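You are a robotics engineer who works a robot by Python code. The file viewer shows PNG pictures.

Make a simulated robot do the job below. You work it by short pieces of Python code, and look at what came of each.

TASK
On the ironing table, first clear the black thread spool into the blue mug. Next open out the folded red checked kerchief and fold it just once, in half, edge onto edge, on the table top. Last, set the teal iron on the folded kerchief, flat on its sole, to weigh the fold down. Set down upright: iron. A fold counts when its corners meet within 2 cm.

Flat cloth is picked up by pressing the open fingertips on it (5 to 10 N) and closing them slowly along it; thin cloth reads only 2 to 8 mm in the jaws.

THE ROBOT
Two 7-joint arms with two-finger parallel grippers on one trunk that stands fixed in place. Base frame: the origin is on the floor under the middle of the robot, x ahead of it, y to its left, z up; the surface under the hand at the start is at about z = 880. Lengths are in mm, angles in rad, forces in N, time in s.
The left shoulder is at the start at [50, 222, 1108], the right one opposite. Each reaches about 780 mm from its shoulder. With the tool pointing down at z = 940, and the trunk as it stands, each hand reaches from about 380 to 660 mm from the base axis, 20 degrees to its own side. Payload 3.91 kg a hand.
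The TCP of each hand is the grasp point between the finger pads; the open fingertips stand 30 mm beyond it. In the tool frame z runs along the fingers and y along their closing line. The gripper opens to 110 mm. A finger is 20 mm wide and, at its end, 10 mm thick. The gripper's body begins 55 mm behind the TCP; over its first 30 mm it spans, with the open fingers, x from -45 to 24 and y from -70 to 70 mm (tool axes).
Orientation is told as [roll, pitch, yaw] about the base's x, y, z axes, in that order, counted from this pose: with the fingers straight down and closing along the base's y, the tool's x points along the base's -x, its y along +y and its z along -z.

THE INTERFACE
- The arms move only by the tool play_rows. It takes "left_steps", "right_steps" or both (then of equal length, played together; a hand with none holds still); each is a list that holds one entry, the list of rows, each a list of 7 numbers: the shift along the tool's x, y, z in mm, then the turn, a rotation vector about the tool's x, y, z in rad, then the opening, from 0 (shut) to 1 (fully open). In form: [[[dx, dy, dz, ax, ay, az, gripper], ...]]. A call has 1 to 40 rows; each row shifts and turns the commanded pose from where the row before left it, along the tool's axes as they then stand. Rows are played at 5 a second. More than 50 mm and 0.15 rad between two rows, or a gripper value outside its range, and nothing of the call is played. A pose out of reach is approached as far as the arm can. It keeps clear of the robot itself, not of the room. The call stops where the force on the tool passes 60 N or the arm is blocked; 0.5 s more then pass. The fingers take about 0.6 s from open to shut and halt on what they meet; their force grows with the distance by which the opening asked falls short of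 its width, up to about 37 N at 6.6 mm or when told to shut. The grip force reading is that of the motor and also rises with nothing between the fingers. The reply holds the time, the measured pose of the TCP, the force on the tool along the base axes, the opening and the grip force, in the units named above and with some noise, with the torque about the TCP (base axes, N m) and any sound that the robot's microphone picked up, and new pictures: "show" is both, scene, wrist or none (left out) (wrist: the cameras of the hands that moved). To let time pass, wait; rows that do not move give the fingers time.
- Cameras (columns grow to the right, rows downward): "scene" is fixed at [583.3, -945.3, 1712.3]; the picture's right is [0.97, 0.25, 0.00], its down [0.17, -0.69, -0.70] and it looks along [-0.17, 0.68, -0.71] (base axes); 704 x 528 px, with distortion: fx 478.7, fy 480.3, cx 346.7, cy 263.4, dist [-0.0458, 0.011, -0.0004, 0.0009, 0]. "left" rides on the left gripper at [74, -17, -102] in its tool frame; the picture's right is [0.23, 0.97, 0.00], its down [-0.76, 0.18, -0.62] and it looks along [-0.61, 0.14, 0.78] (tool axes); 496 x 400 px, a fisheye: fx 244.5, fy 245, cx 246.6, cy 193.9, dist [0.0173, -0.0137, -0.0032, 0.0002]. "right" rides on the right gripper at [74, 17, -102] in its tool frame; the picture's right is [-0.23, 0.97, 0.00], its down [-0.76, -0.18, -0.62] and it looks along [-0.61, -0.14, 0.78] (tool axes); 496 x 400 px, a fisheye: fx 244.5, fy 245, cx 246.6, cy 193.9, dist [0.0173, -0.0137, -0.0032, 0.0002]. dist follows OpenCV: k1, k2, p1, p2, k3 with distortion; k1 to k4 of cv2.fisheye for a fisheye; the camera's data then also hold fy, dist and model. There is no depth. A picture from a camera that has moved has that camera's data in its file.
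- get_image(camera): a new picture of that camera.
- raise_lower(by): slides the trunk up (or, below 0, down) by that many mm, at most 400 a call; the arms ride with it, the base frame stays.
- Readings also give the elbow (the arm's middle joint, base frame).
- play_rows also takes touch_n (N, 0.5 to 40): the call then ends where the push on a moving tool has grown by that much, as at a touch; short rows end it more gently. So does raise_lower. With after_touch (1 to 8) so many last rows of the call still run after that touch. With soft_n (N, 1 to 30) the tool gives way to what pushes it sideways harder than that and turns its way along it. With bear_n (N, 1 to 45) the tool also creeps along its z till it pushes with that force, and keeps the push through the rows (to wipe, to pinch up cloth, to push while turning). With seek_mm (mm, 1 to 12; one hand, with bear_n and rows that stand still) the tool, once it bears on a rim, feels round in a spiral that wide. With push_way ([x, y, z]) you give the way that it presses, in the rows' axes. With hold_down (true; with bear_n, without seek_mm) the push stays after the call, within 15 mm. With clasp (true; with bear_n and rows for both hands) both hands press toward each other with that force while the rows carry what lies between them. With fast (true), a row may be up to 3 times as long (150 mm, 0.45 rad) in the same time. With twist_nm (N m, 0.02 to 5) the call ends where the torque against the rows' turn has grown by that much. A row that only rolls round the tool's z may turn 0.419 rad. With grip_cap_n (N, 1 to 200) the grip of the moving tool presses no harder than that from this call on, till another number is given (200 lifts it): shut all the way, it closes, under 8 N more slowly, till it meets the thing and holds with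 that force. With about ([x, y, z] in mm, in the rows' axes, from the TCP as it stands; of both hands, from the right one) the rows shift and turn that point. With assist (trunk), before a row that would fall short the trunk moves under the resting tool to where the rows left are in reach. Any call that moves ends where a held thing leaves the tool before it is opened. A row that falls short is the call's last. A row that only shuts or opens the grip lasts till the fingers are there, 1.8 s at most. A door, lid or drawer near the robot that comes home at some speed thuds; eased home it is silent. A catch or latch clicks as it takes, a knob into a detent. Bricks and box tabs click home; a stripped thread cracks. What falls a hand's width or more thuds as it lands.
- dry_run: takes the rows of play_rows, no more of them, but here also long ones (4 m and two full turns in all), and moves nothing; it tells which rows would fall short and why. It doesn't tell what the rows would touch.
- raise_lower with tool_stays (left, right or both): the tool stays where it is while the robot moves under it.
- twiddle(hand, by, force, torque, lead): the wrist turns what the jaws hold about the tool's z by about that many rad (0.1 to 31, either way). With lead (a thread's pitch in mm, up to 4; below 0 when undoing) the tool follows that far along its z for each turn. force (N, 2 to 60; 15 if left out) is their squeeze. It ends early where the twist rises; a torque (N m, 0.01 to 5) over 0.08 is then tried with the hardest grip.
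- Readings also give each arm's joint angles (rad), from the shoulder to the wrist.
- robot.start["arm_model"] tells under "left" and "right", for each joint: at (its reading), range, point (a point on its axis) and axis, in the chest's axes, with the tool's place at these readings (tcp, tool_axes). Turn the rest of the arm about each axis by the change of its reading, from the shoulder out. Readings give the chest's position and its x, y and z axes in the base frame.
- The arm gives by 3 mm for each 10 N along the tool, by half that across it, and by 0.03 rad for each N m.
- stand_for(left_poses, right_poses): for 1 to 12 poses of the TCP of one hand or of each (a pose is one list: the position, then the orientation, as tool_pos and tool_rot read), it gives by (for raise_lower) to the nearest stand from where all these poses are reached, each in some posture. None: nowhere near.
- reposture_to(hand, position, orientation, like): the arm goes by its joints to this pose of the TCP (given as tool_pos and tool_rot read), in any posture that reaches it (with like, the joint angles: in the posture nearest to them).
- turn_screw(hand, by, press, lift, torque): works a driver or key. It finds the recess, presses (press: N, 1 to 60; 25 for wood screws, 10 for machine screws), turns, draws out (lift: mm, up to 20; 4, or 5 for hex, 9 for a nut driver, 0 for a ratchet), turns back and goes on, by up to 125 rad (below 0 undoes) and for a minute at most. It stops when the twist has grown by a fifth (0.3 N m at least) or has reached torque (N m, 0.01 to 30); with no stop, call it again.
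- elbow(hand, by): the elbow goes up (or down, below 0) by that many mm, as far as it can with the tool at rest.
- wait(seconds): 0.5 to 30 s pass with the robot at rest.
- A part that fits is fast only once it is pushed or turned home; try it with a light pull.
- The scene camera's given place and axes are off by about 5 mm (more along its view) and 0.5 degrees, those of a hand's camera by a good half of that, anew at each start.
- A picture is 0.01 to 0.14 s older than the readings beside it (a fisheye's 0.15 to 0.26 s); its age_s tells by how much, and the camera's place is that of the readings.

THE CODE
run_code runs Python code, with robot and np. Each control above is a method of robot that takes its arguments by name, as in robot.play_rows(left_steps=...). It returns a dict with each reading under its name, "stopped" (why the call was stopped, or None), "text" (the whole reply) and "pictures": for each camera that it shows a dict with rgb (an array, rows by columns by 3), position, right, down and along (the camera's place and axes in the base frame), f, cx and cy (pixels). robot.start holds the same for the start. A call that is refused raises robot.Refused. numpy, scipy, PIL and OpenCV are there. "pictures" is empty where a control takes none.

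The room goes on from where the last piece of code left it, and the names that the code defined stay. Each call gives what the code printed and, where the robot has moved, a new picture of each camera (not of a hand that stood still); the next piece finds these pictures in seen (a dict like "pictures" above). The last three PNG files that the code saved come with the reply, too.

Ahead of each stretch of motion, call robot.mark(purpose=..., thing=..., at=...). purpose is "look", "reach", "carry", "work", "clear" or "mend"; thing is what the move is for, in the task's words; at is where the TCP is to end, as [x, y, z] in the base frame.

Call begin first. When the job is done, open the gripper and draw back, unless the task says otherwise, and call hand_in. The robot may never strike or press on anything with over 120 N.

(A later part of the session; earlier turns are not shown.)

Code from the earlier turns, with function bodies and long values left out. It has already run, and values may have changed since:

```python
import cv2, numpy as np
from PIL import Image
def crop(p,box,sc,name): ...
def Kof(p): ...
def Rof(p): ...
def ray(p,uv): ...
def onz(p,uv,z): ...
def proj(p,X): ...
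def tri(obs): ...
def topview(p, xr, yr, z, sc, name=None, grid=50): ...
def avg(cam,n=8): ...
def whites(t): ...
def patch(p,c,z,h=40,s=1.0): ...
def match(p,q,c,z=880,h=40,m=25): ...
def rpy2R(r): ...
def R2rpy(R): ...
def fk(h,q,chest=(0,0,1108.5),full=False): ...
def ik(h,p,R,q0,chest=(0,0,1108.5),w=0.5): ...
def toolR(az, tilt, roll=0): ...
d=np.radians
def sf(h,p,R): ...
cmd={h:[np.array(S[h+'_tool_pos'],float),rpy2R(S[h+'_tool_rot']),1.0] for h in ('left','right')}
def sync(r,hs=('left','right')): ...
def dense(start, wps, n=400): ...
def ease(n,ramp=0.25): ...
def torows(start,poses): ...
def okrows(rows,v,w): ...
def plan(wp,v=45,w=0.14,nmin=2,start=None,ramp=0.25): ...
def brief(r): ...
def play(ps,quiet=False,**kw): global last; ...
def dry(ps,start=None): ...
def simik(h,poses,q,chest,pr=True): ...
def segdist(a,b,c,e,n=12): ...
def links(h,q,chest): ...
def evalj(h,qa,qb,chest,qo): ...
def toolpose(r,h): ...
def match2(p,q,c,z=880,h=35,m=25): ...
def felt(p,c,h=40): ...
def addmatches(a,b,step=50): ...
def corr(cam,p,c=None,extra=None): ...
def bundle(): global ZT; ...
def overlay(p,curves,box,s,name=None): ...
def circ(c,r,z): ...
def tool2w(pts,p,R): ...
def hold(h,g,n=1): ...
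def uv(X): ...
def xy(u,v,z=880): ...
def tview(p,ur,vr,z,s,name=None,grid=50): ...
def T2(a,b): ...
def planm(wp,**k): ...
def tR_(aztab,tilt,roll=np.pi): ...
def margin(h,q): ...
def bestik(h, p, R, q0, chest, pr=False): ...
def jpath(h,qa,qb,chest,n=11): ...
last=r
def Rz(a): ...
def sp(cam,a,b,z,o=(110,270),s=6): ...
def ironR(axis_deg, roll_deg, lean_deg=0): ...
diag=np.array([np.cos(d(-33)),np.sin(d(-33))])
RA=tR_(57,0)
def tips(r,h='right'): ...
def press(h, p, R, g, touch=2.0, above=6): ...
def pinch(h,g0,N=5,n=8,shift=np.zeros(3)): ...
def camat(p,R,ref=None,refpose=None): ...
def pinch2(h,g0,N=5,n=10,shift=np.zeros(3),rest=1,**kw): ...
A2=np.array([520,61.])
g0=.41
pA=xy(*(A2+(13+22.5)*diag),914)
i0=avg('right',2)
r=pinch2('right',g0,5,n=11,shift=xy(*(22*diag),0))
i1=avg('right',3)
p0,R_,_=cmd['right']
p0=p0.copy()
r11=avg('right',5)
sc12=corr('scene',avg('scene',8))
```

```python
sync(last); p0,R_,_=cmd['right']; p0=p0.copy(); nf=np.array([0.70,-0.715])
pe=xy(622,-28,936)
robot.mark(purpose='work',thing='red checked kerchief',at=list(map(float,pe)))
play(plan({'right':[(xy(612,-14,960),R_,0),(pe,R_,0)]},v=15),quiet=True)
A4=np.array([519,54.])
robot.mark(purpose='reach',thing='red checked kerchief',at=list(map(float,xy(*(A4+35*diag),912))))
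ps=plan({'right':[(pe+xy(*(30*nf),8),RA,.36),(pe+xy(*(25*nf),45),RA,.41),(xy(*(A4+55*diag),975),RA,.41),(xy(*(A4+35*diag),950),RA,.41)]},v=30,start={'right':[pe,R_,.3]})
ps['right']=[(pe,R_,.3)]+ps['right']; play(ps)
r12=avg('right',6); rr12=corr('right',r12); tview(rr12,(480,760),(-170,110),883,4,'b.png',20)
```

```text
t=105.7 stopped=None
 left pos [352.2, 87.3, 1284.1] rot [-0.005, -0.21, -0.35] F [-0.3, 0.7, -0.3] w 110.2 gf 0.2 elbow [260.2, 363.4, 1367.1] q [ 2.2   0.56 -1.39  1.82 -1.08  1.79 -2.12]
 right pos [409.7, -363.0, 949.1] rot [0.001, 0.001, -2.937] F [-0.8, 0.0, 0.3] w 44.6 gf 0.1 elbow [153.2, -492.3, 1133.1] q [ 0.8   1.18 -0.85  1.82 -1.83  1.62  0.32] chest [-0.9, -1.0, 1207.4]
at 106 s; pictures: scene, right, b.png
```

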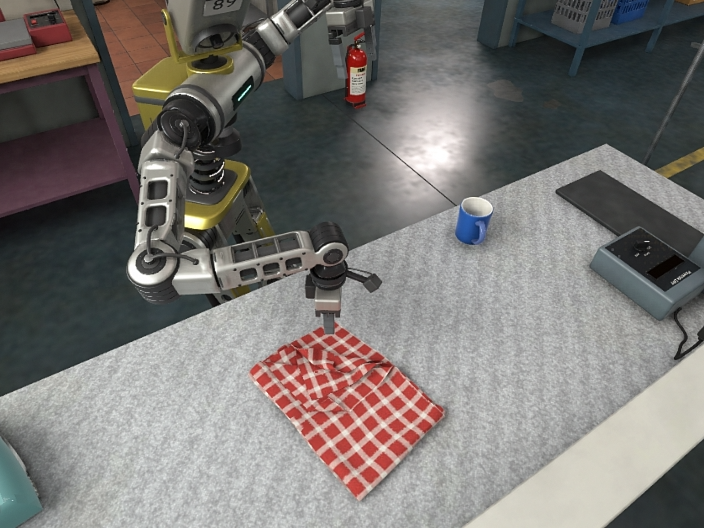

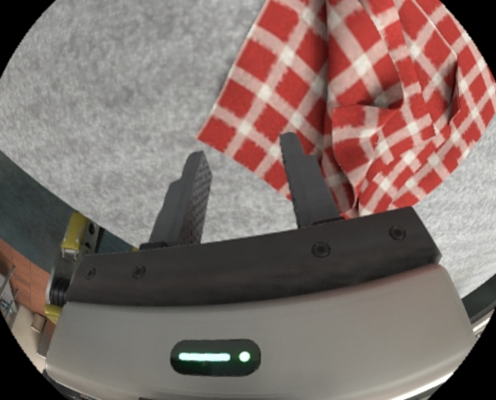

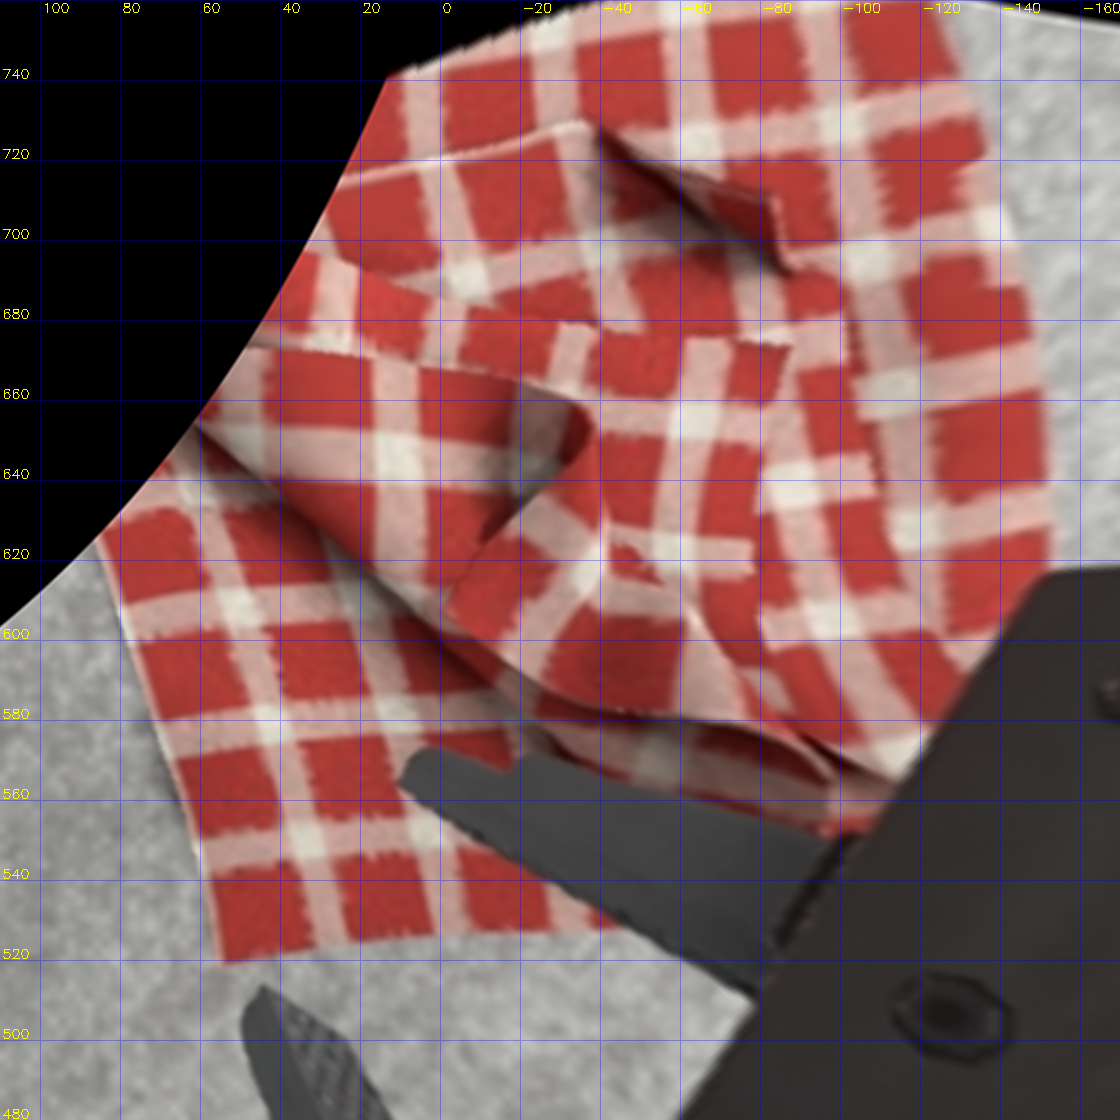

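```python
A4=np.array([519,54.5]); sync(last); g0=.33
pA=xy(*(A4+(10+18)*diag),910.5)
robot.mark(purpose='reach',thing='red checked kerchief',at=list(map(float,pA+xy(*(18*diag),0))))
r=press('right',pA,RA,g0); print(r['right_tool_pos'],r['right_wrist_force'],r['right_width'])
i0=avg('right',2)
r=pinch2('right',g0,5,n=9,shift=xy(*(18*diag),0))
i1=avg('right',3)
Image.fromarray(np.hstack([i0['rgb'][60:230,160:330],i1['rgb'][60:230,160:330]])).resize((1530,765),Image.LANCZOS).save('a.png')
```

```text
[411.0, -355.7, 912.0] [0.3, -0.6, 0.6] 36.6
t=112.8 stopped=None
 left pos [351.9, 87.8, 1284.2] rot [-0.005, -0.21, -0.35] F [-0.6, 0.3, -0.5] w 110.2 gf 0.1 elbow [260.2, 363.4, 1367.1] q [ 2.2   0.56 -1.39  1.82 -1.08  1.79 -2.12]
 right pos [417.0, -373.7, 910.8] rot [0.0, 0.004, -2.93] F [-0.3, 1.5, 6.7] w 0.0 gf 29.0 elbow [152.0, -490.9, 1115.5] q [ 0.74  1.16 -0.88  1.74 -1.88  1.53  0.26] chest [-1.2, -0.6, 1207.5]
at 113 s; pictures: scene, right, a.png
```

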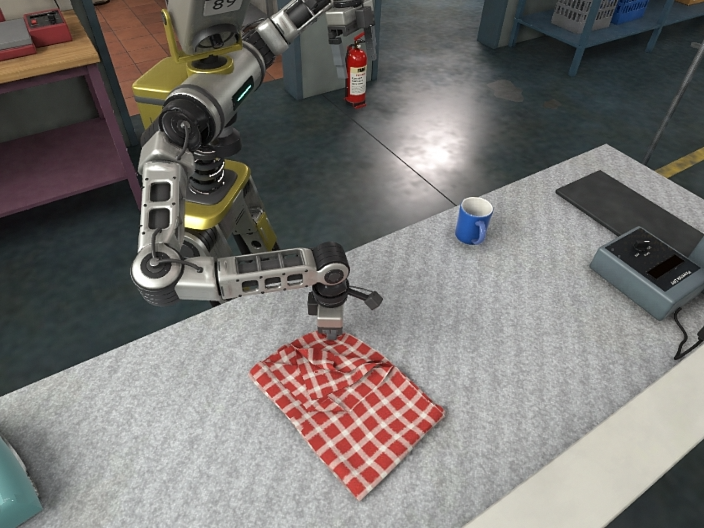

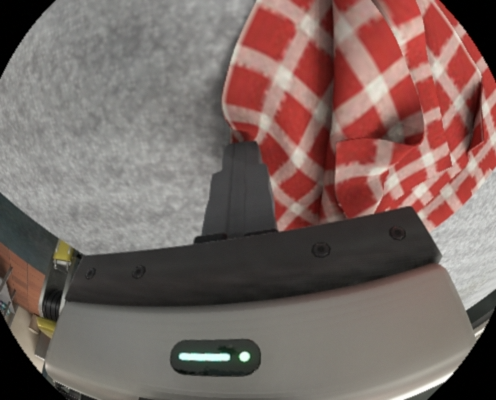

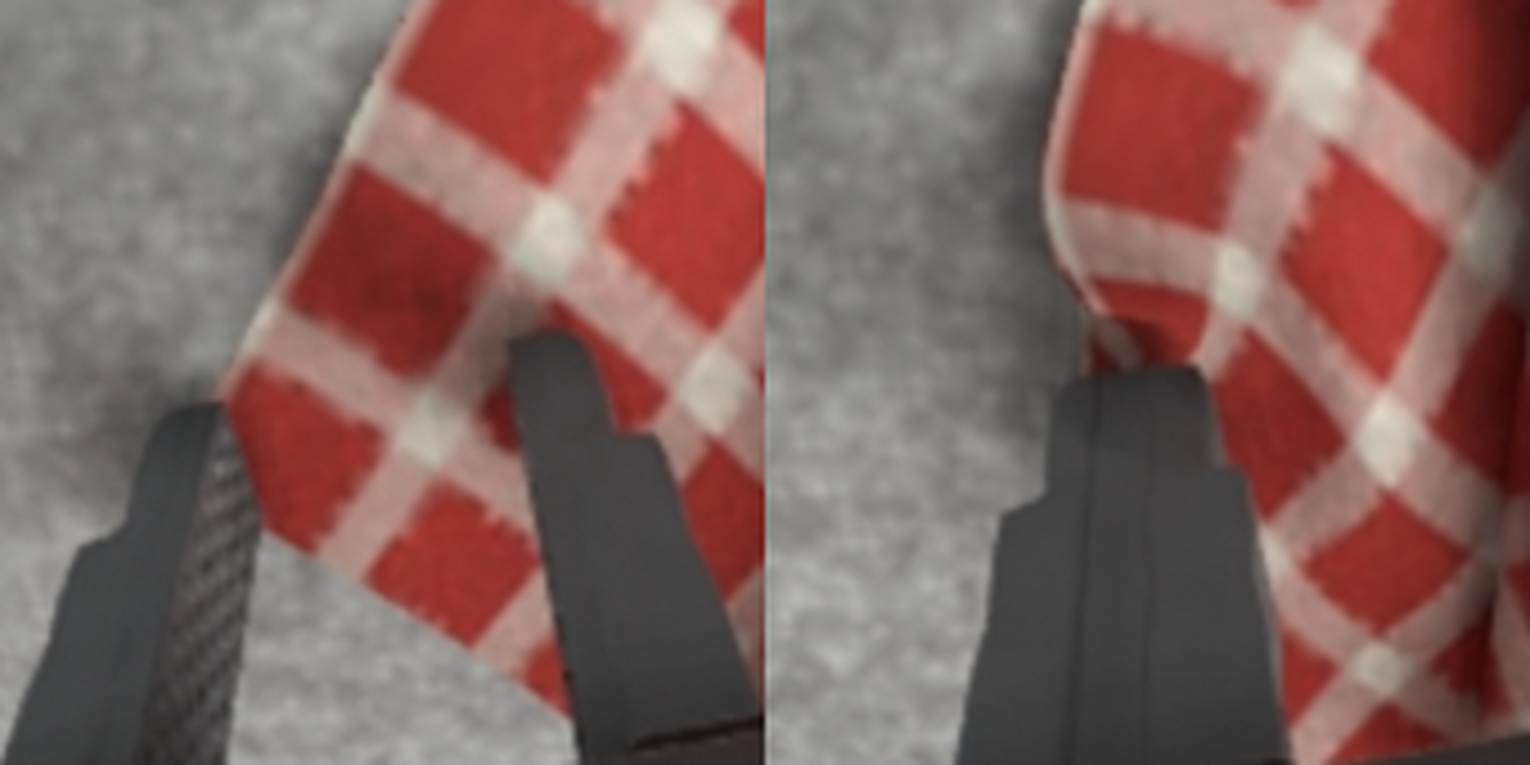

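```python
p0,R_,_=cmd['right']; p0=p0.copy(); g0=.5
robot.mark(purpose='mend',thing='red checked kerchief',at=list(map(float,p0+[0,0,25])))
play({'right':[(p0+[0,0,6],R_,0),(p0+[0,0,18],R_,0.2),(p0+xy(*(-3*diag),28),R_,g0),(p0+xy(*(-3*diag),28),R_,g0)]})
r12=avg('right',6); rr12=corr('right',r12); tview(rr12,(490,660),(-70,100),882,6,'b.png',10)
```

```text
t=113.8 stopped=None
 left pos [352.2, 87.4, 1284.2] rot [-0.005, -0.21, -0.35] F [-0.5, -0.5, 0.3] w 110.2 gf 0.1 elbow [260.2, 363.4, 1367.1] q [ 2.2   0.56 -1.39  1.82 -1.08  1.79 -2.12]
 right pos [413.0, -370.7, 937.2] rot [0.001, -0.002, -2.93] F [0.1, 0.1, -0.3] w 55.1 gf 0.0 elbow [151.2, -491.1, 1126.3] q [ 0.78  1.17 -0.86  1.77 -1.85  1.6   0.28] chest [-1.0, -0.9, 1207.4]
at 114 s; pictures: scene, right, b.png
```

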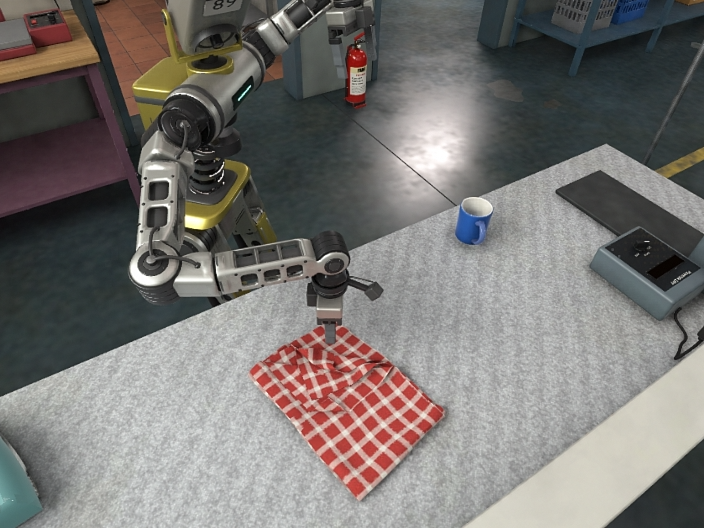

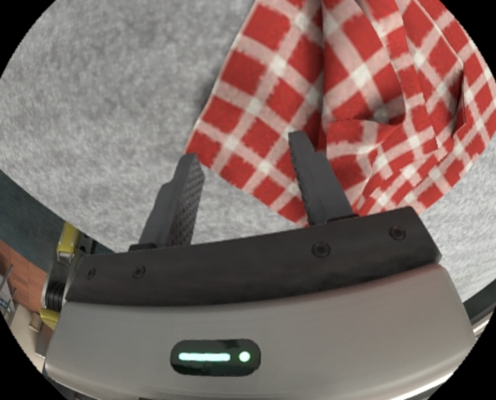

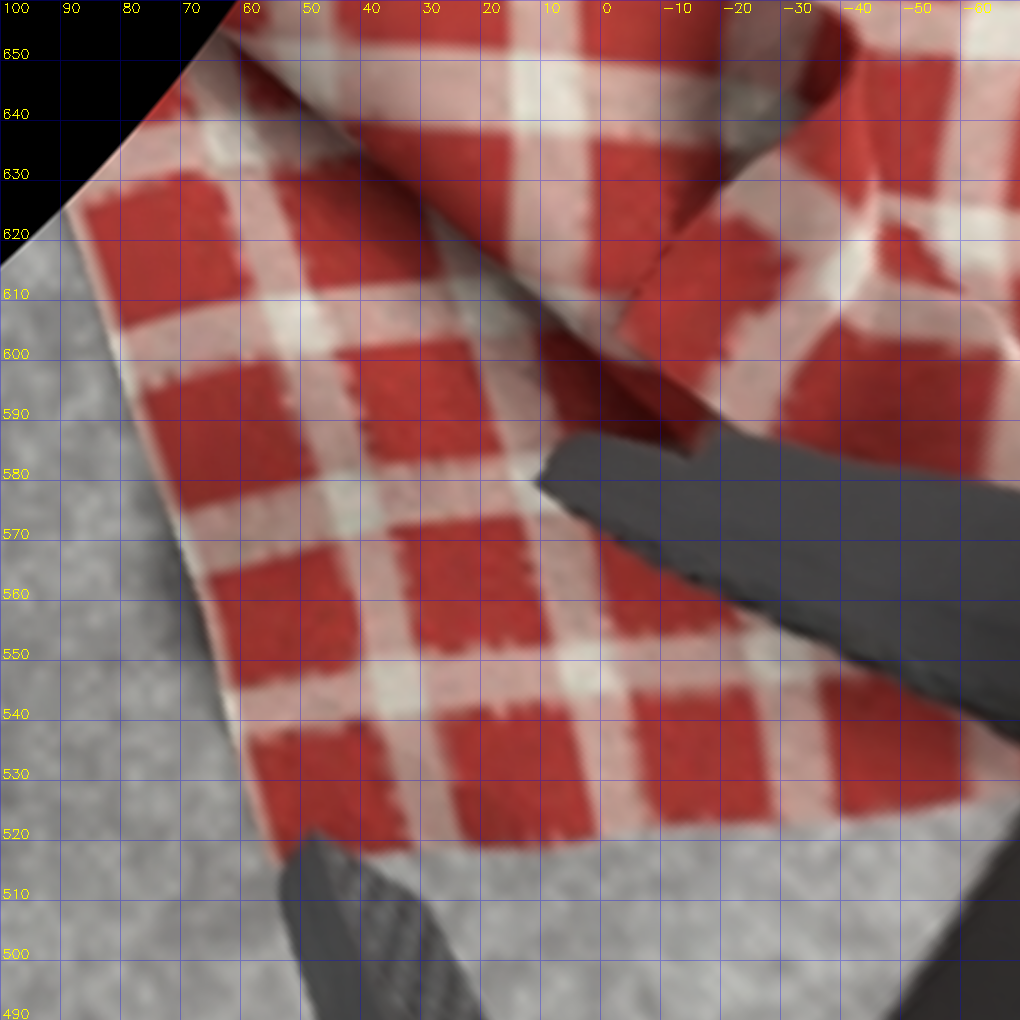

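```python
A4=np.array([515.5,53.5]); sync(last); g0=.5
pA=xy(*(A4+(14+27.5)*diag),910.5)
robot.mark(purpose='mend',thing='red checked kerchief',at=list(map(float,pA+xy(*(25*diag),0))))
r=press('right',pA,RA,g0); print(r['right_tool_pos'],r['right_wrist_force'],r['right_width'])
i0=avg('right',2)
r=pinch2('right',g0,6,n=12,shift=xy(*(25*diag),0))
i1=avg('right',3)
Image.fromarray(np.hstack([i0['rgb'][60:230,160:330],i1['rgb'][60:230,160:330]])).resize((1530,765),Image.LANCZOS).save('a.png')
```

```text
[412.1, -367.3, 912.0] [-0.6, 0.1, 1.0] 55.1
t=121.8 stopped=None
 left pos [351.3, 88.4, 1284.4] rot [-0.005, -0.211, -0.35] F [0.0, 0.2, 0.6] w 110.2 gf 0.1 elbow [260.2, 363.4, 1367.1] q [ 2.2   0.56 -1.39  1.82 -1.08  1.79 -2.12]
 right pos [417.6, -391.2, 911.4] rot [-0.002, 0.0, -2.935] F [0.2, 0.8, 6.7] w 2.2 gf 36.9 elbow [147.0, -490.9, 1121.2] q [ 0.74  1.17 -0.87  1.69 -1.87  1.52  0.21] chest [-1.4, -0.5, 1207.5]
at 122 s; pictures: scene, right, a.png
```

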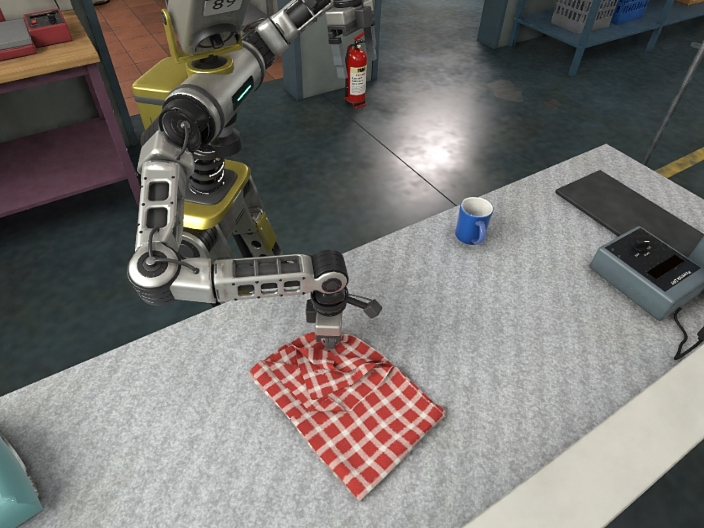

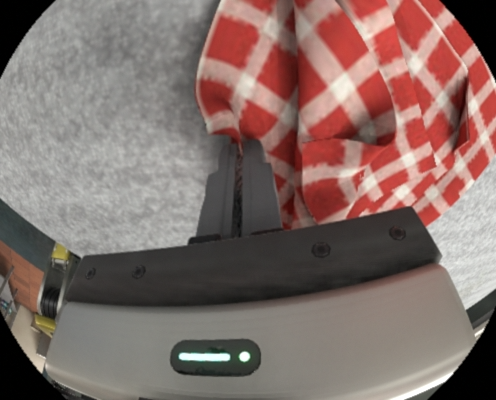

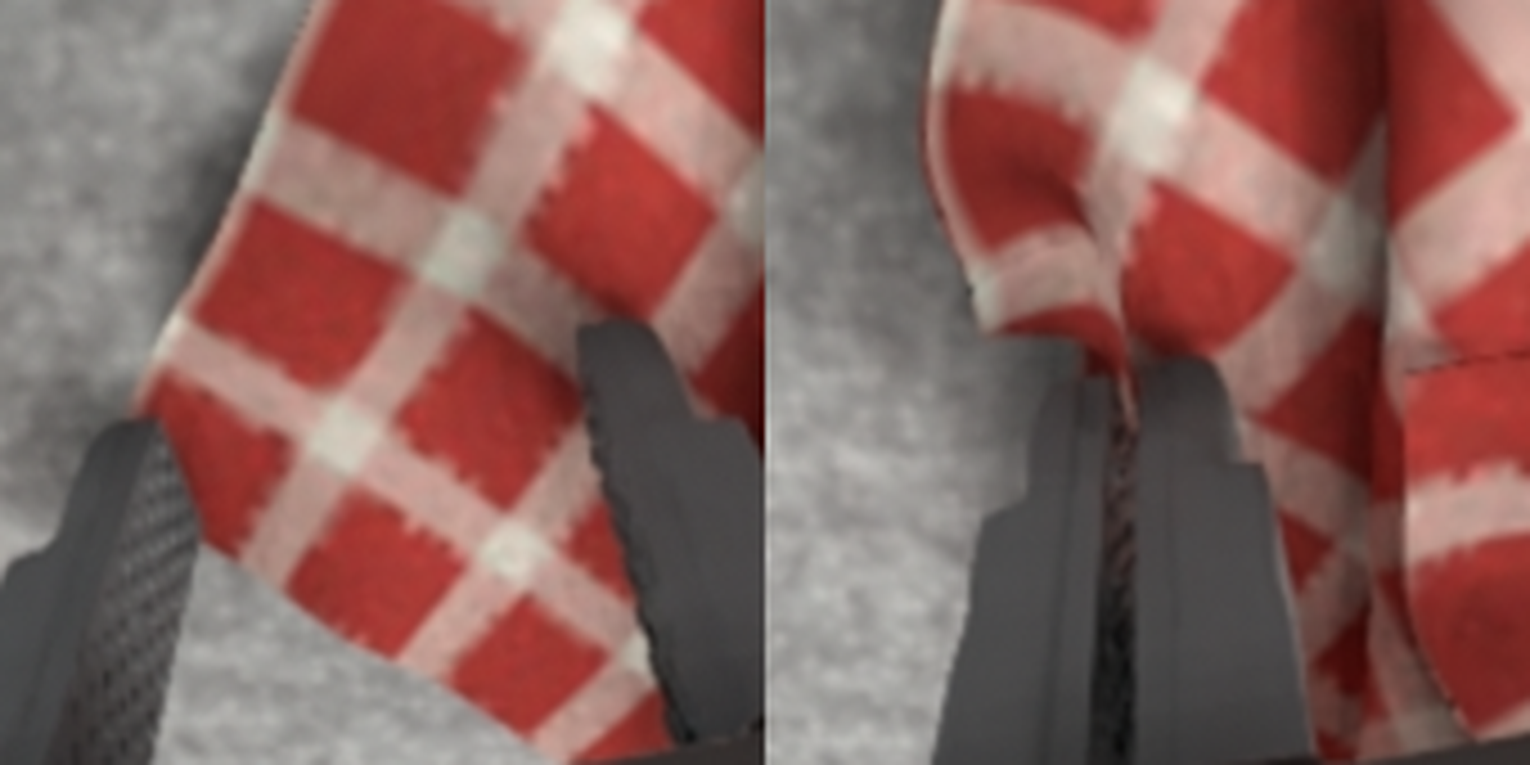

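```python
sync(last); p0,R_,_=cmd['right']; p0=p0.copy()
pe=xy(436,222,917); Re=tR_(33,0)
print(np.round(uv(cmd['left'][0])))
ql=np.array(last['left_joint angles']); ch=np.array(last['chest position'])
for sg in (1,-1):
    mid=tR_(-155+sg*95,6) if False else Rz(d(sg*90))@cmd['left'][1]
    mid=tR_(-155+sg*90,0)
    wpL=[(xy(325,370,1220),mid,.7),(xy(345,420,1130),tR_(30,0),.5)]
    wpR=[(p0+xy(-12,10,10),R_,0),(xy(490,125,922),tR_(45,0),0),(pe,Re,0)]
    ps=plan({'right':wpR,'left':wpL},v=25); print(sg); r=dry(ps)
    if 'every row' in r['text']: good=ps
```

```text
[186. 311.]
1
30 rows: every row is in reach
-1
29 rows: left hand would fall short: row 10, 11, 12, 13, 14, 15, 16, 17, 18, 19, 20, 21, 22, 23, 24, 25, 26, 27 (row 10: joint 6, 7 at its end (1 is at the shoulder); short by 14.0 mm and 0.14 rad; another posture of the arm reaches the last pose; with assist the robot looks for a place from which the rows are in reach)
at 122 s; pictures: scene
```

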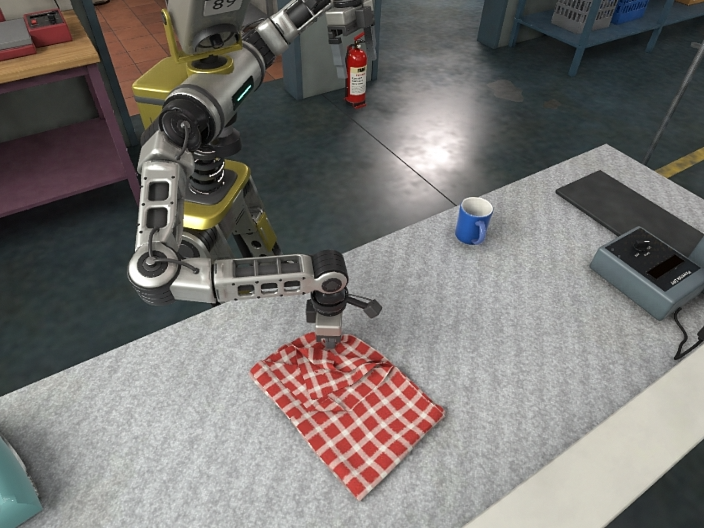

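```python
robot.mark(purpose='work',thing='red checked kerchief',at=list(map(float,pe)))
r=play(good)
sc13=corr('scene',avg('scene',6)); tview(sc13,(330,880),(-200,400),886,2,'a.png',50)
```

```text
t=128.1 stopped=None
 left pos [541.8, 52.4, 1128.4] rot [0.0, -0.002, 2.88] F [0.2, 0.4, 0.2] w 55.9 gf 0.0 elbow [322.6, 241.0, 1328.9] q [ 2.    0.12 -2.01  1.01 -1.    1.51  0.51]
 right pos [466.4, -153.3, 913.6] rot [-0.002, 0.004, 2.932] F [0.4, 0.2, -0.4] w 2.2 gf 37.3 elbow [269.4, -357.8, 1057.6] q [ 0.92  0.54 -1.    1.62 -2.12  1.76  1.08] chest [-0.9, -1.1, 1207.7]
at 128 s; pictures: scene, right, left, a.png
```

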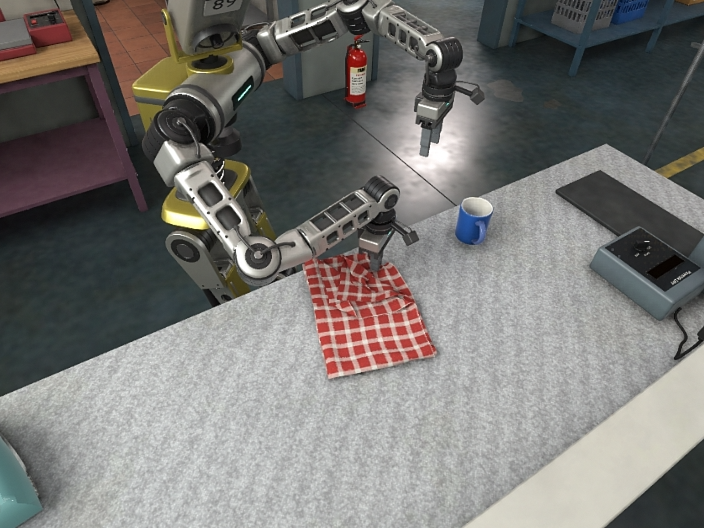

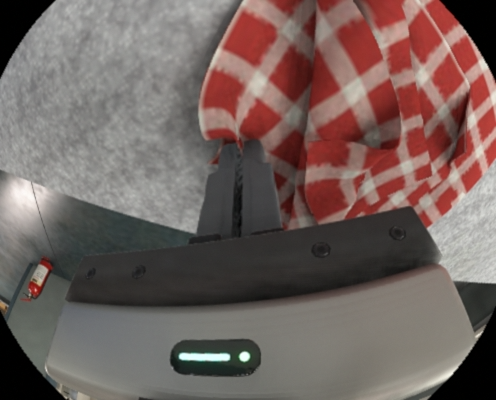

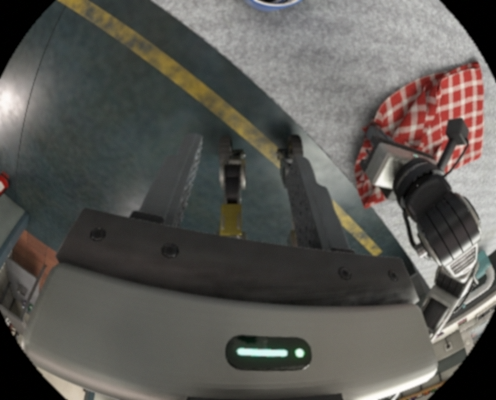

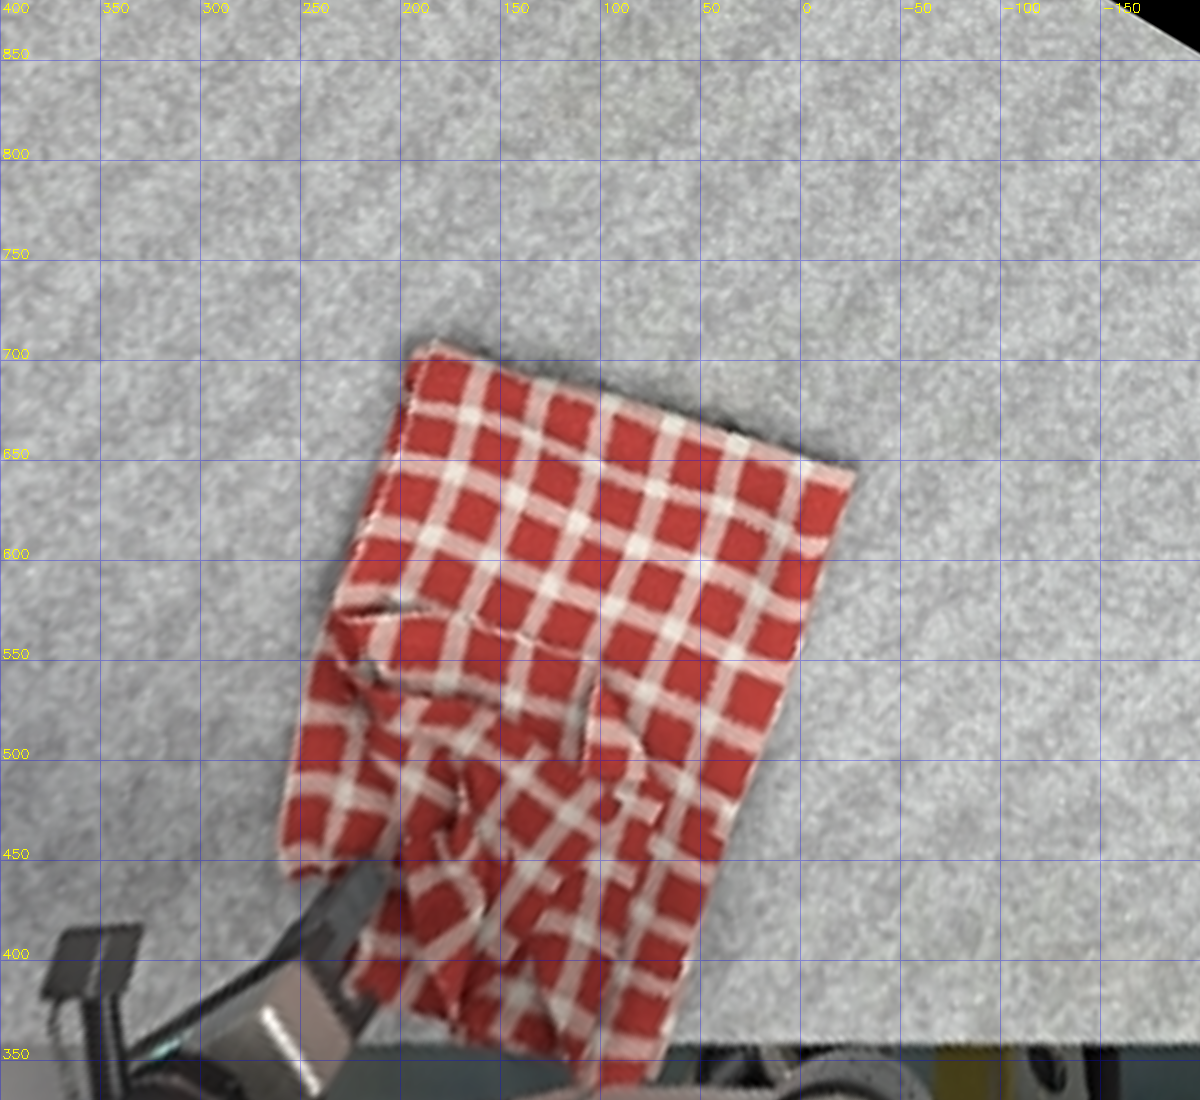

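```python
sync(last); p0,R_,_=cmd['right']; p0=p0.copy()
dg=np.array([np.cos(d(-60)),np.sin(d(-60))]); RB=tR_(30,0)
robot.mark(purpose='clear',thing='red checked kerchief',at=list(map(float,p0+[0,0,40])))
play({'right':[(p0-xy(*(8*dg),0),R_,.2),(p0+xy(*(-18*dg),3),R_,.45),(p0+xy(*(-20*dg),16),R_,.5),(p0+xy(*(-16*dg),42),R_,.5)]},quiet=True)
A4=np.array([403,279.]); pL=xy(*(A4+41*dg),950)
robot.mark(purpose='reach',thing='red checked kerchief',at=list(map(float,pL-[0,0,39])))
wpR=[(xy(480,150,1000),RB,.45),(xy(560,20,1005),RB,.4)]
wpL=[(xy(380,340,1075),RB,.5),(pL+[0,0,25],RB,.5),(pL,RB,.5)]
ps=plan({'right':wpR,'left':wpL},v=35); r=dry(ps)
if 'every row' in r['text']:
    play(ps)
    l14=avg('left',6); ll14=corr('left',l14); tview(ll14,(350,530),(150,330),882,5.5,'a.png',10)
    r14=avg('right',6); crop(r14,(60,0,400,260),3,'b.png')
```

```text
12 rows: every row is in reach
t=132.4 stopped=None
 left pos [470.8, -126.9, 950.9] rot [0.0, -0.002, 2.878] F [-0.1, -0.2, 0.8] w 55.9 gf 0.1 elbow [321.2, 105.2, 1223.7] q [ 1.67 -0.34 -2.09  0.83 -1.11  1.24  0.81]
 right pos [410.9, -381.8, 1005.6] rot [0.002, -0.005, 2.881] F [0.2, 0.2, -0.7] w 44.5 gf 0.0 elbow [149.0, -499.5, 1166.5] q [ 1.09  1.26 -1.03  1.8  -1.69  1.69  0.76] chest [-0.4, 0.8, 1208.4]
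at 132 s; pictures: scene, right, left, a.png, b.png
```

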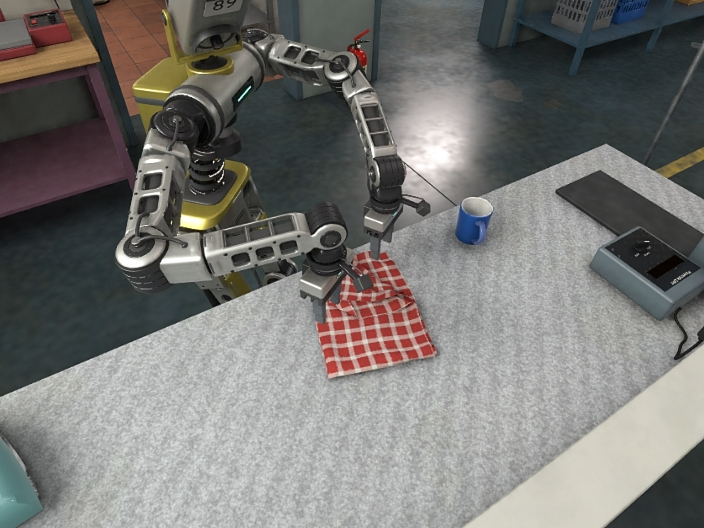

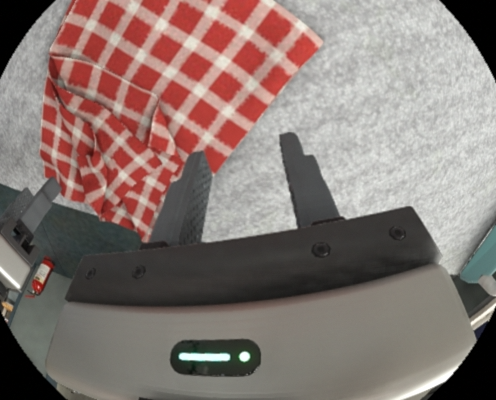

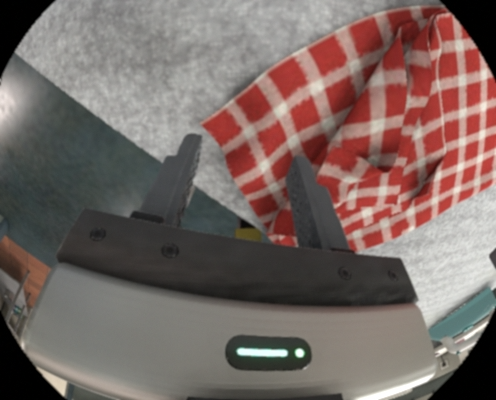

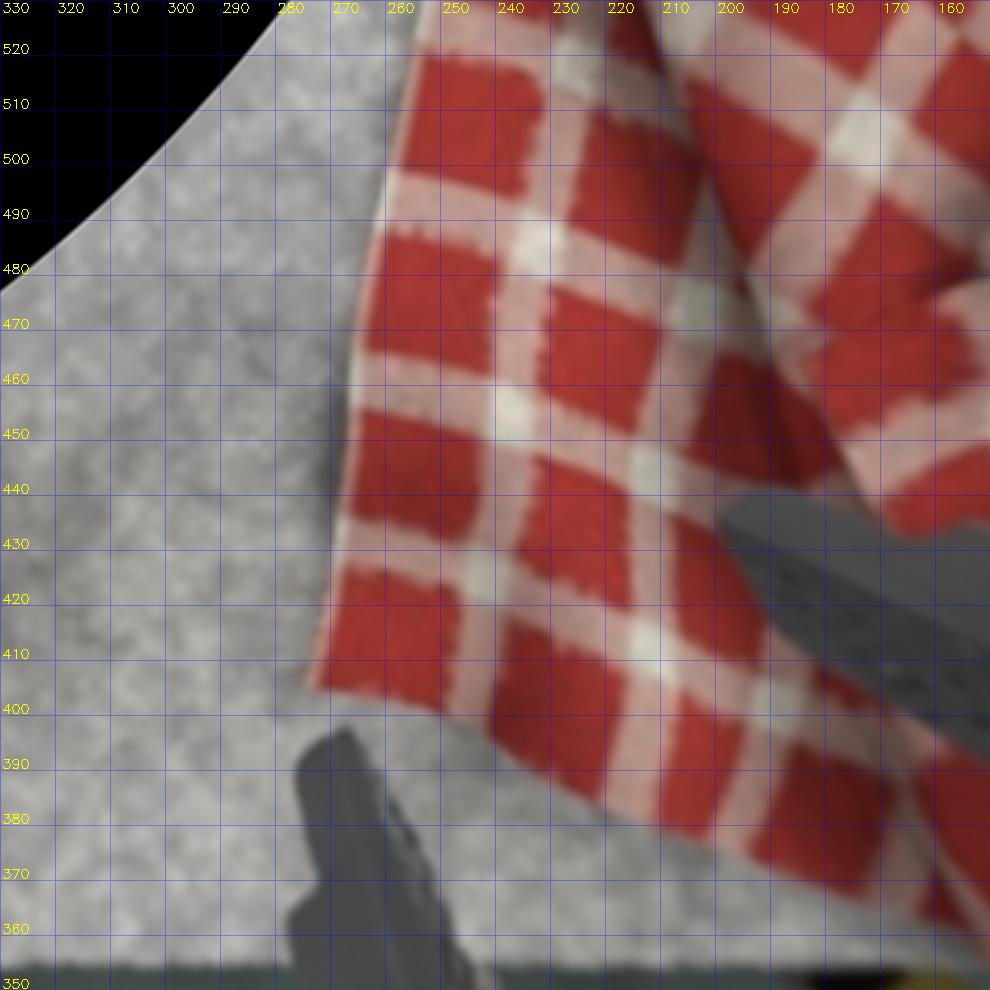

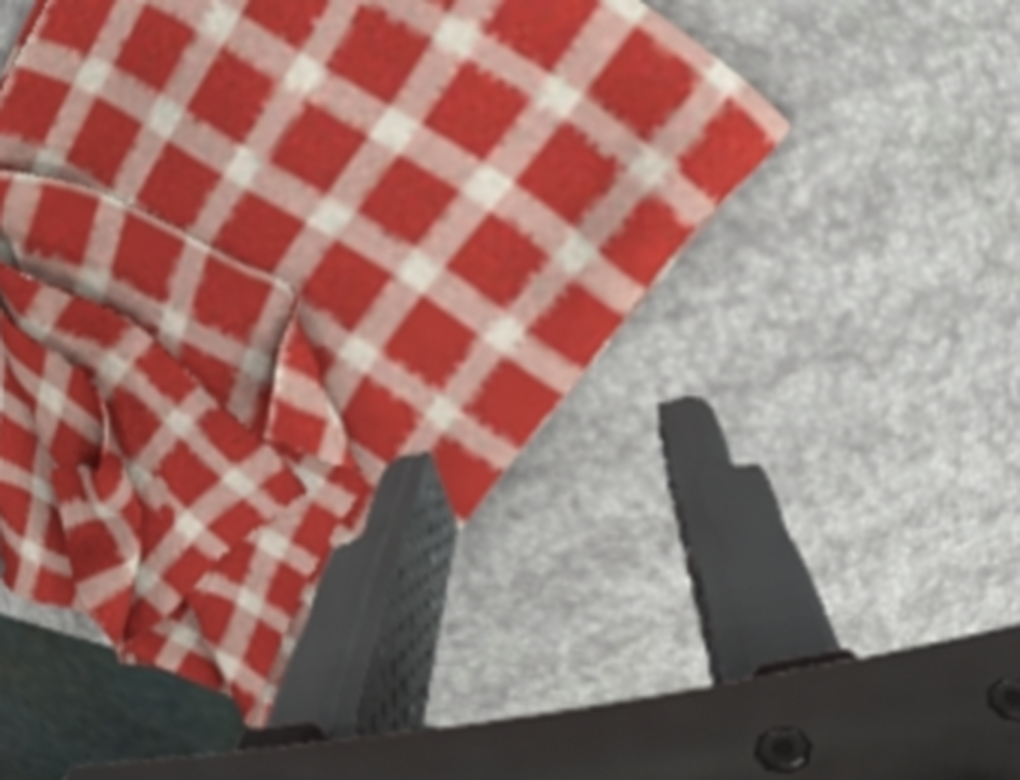

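```python
A4=np.array([405,273.5]); dg=np.array([np.cos(d(-59)),np.sin(d(-59))])
def tcp_for(c,R,z): # TCP that puts the lower edge of the fingertips on point c
    k=min(1,abs(R[2,0])/0.25)*np.sign(R[2,0])
    return xy(*c,z)-R@np.array([-7.*k,0,30])
for tilt in (0,8,14):
    R=tR_(31,tilt); pa=tcp_for(A4+41.5*dg,R,881); 
    ps=planm({'left':[(pa,R,.5),(pa+xy(*(32*dg),-3),R,0)]},v=20); print(tilt); dry(ps)
rr14=corr('right',r14)
crop(l14,(380,120,480,230),9,'a.png'); crop(r14,(130,80,200,170),11,'b.png'); crop(sc13,(335,280,385,330),16,'c.png')
```

```text
0
6 rows: left hand would fall short: row 5, 6 (row 5: joint 2 at its end (1 is at the shoulder); short by 6.0 mm and 0.0 rad; no clear posture reaches the last pose from here; it does with the tool turned by [-0.07, -0.262, 0.0] rad about the base axes; with assist the robot looks for a place from which the rows are in reach)
8
6 rows: every row is in reach
14
5 rows: every row is in reach
at 132 s; pictures: scene, a.png, b.png, c.png
```

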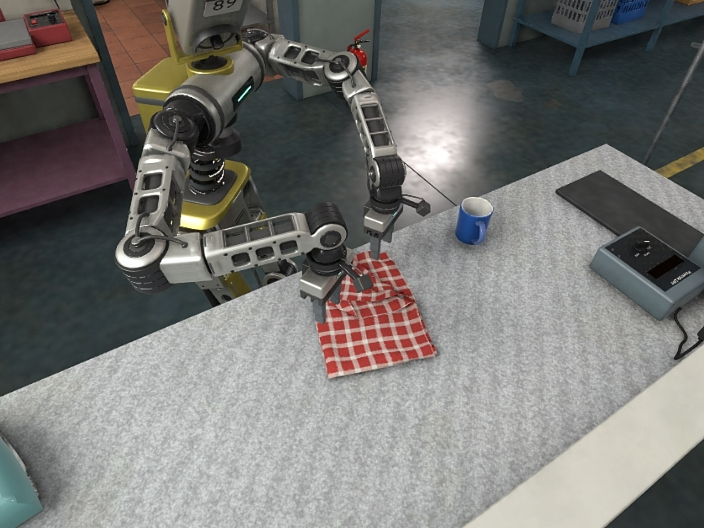

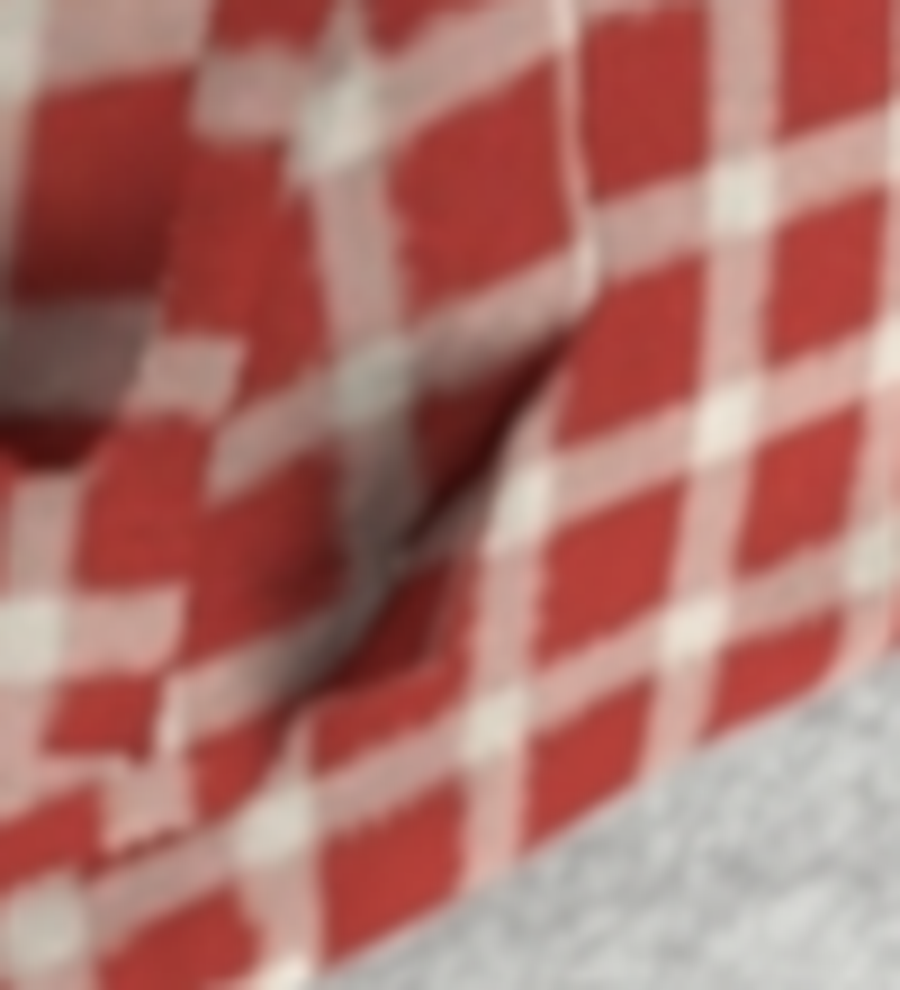

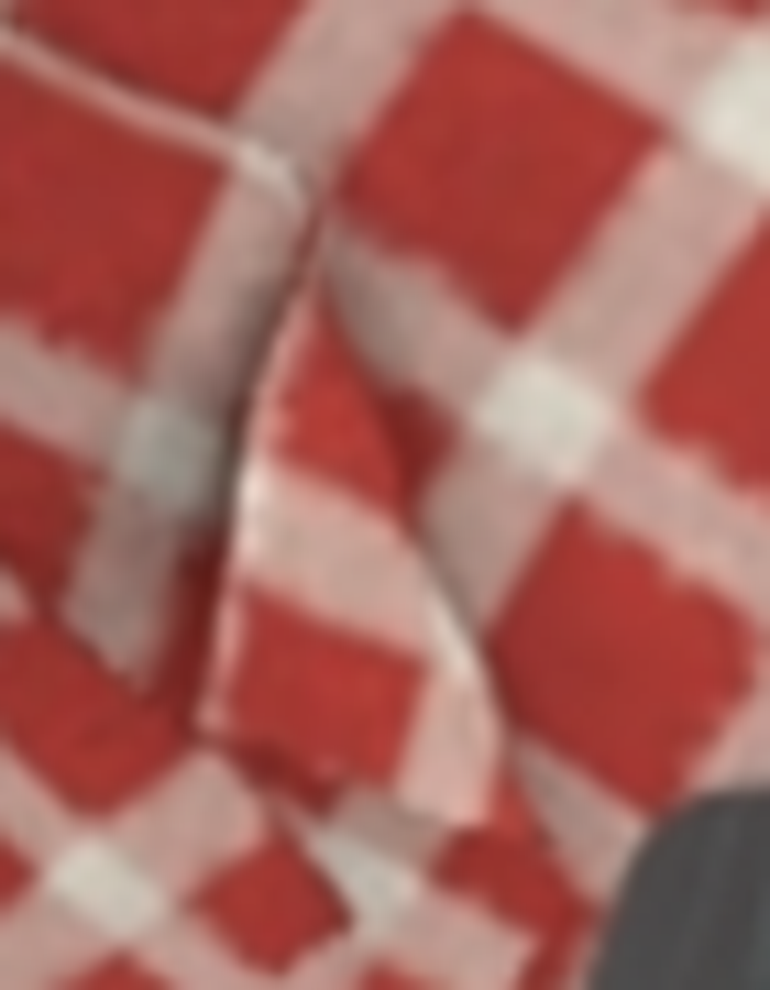

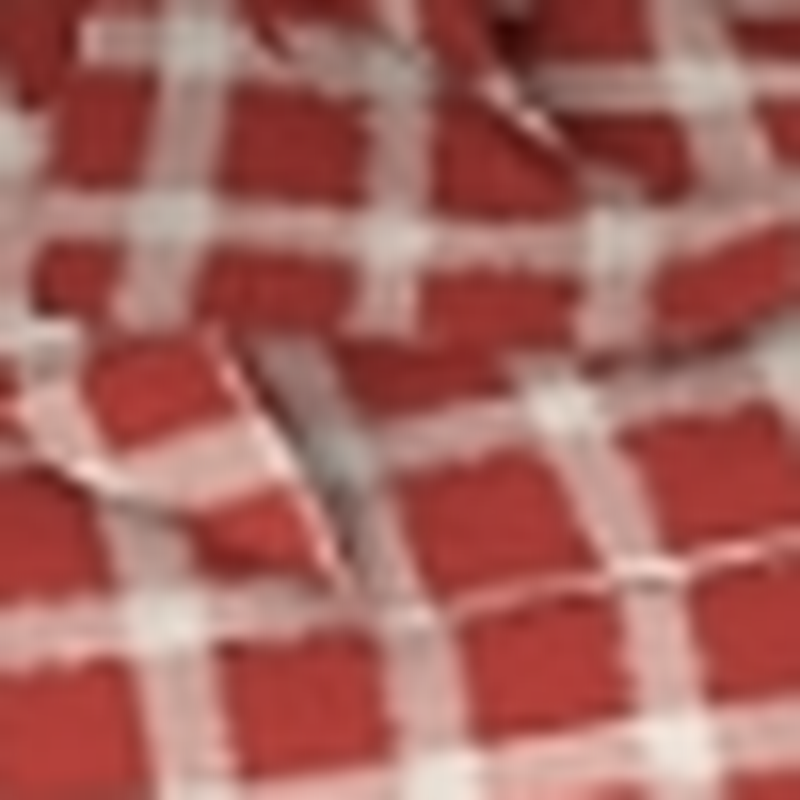

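```python
def T3(obs):
    X,res=tri([(c,(o[0]+a/s-.5,o[1]+b/s-.5)) for c,o,s,(a,b) in obs]); return np.round(uv(X),1),round(X[2],1),np.round(res,1)
oR=(rr14,(130,80),11); oS=(sc13,(335,280),16); oL=(ll14,(380,120),9)
print('tip',T3([(*oR,(205,735)),(*oS,(212,330)),(*oL,(435,665))]))
print('base AD',T3([(*oR,(315,205)),(*oS,(345,595)),(*oL,(590,310))]))
print('stripe on AD',T3([(*oR,(245,520)),(*oS,(270,450))]))
print('cross',T3([(*oR,(450,630)),(*oS,(100,478))]))
print('stripe on AB',T3([(*oR,(440,810)),(*oS,(45,365))]))
RL=tR_(31,10); g0=.5; sync(last)
pA=tcp_for(A4+41.5*dg,RL,881)
robot.mark(purpose='reach',thing='red checked kerchief',at=list(map(float,pA+xy(*(25*dg),0))))
r=press('left',pA,RL,g0); print(r['left_tool_pos'],r['left_wrist_force'],r['left_width'],pA)
i0=avg('left',2)
r=pinch2('left',g0,6,n=12,shift=xy(*(25*dg),0),push_way=list(map(float,RL.T@[0,0,-1])))
i1=avg('left',3)
Image.fromarray(np.hstack([i0['rgb'][60:230,160:330],i1['rgb'][60:230,160:330]])).resize((1530,765),Image.LANCZOS).save('a.png')
```

```text
tip (array([511.1,  97.4]), np.float64(912.0), array([1. , 0.8, 0.2]))
base AD (array([549.4,  99.1]), np.float64(890.7), array([1.2, 3.4, 2.2]))
stripe on AD (array([522. , 100.7]), np.float64(894.9), array([0.1, 0.1]))
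cross (array([511.3,  81.2]), np.float64(888.8), array([1., 1.]))
stripe on AB (array([504.7,  76.2]), np.float64(908.9), array([1., 1.]))
[469.4, -133.9, 912.1] [0.9, 0.3, 2.0] 52.9 [ 469.21027244 -133.54852147  911.3885359 ]
t=140.4 stopped=None
 left pos [465.4, -157.6, 912.2] rot [-0.002, 0.176, 2.901] F [-0.6, 1.7, 6.0] w 6.5 gf 18.7 elbow [321.1, 99.1, 1194.9] q [ 1.55 -0.37 -2.01  0.89 -1.47  1.13  1.04]
 right pos [409.7, -382.3, 1005.6] rot [0.002, -0.004, 2.881] F [-0.4, -0.1, 0.2] w 44.5 gf 0.0 elbow [148.3, -498.7, 1167.3] q [ 1.09  1.26 -1.03  1.8  -1.69  1.68  0.76] chest [-0.4, 0.6, 1208.0]
at 141 s; pictures: scene, left, a.png
```

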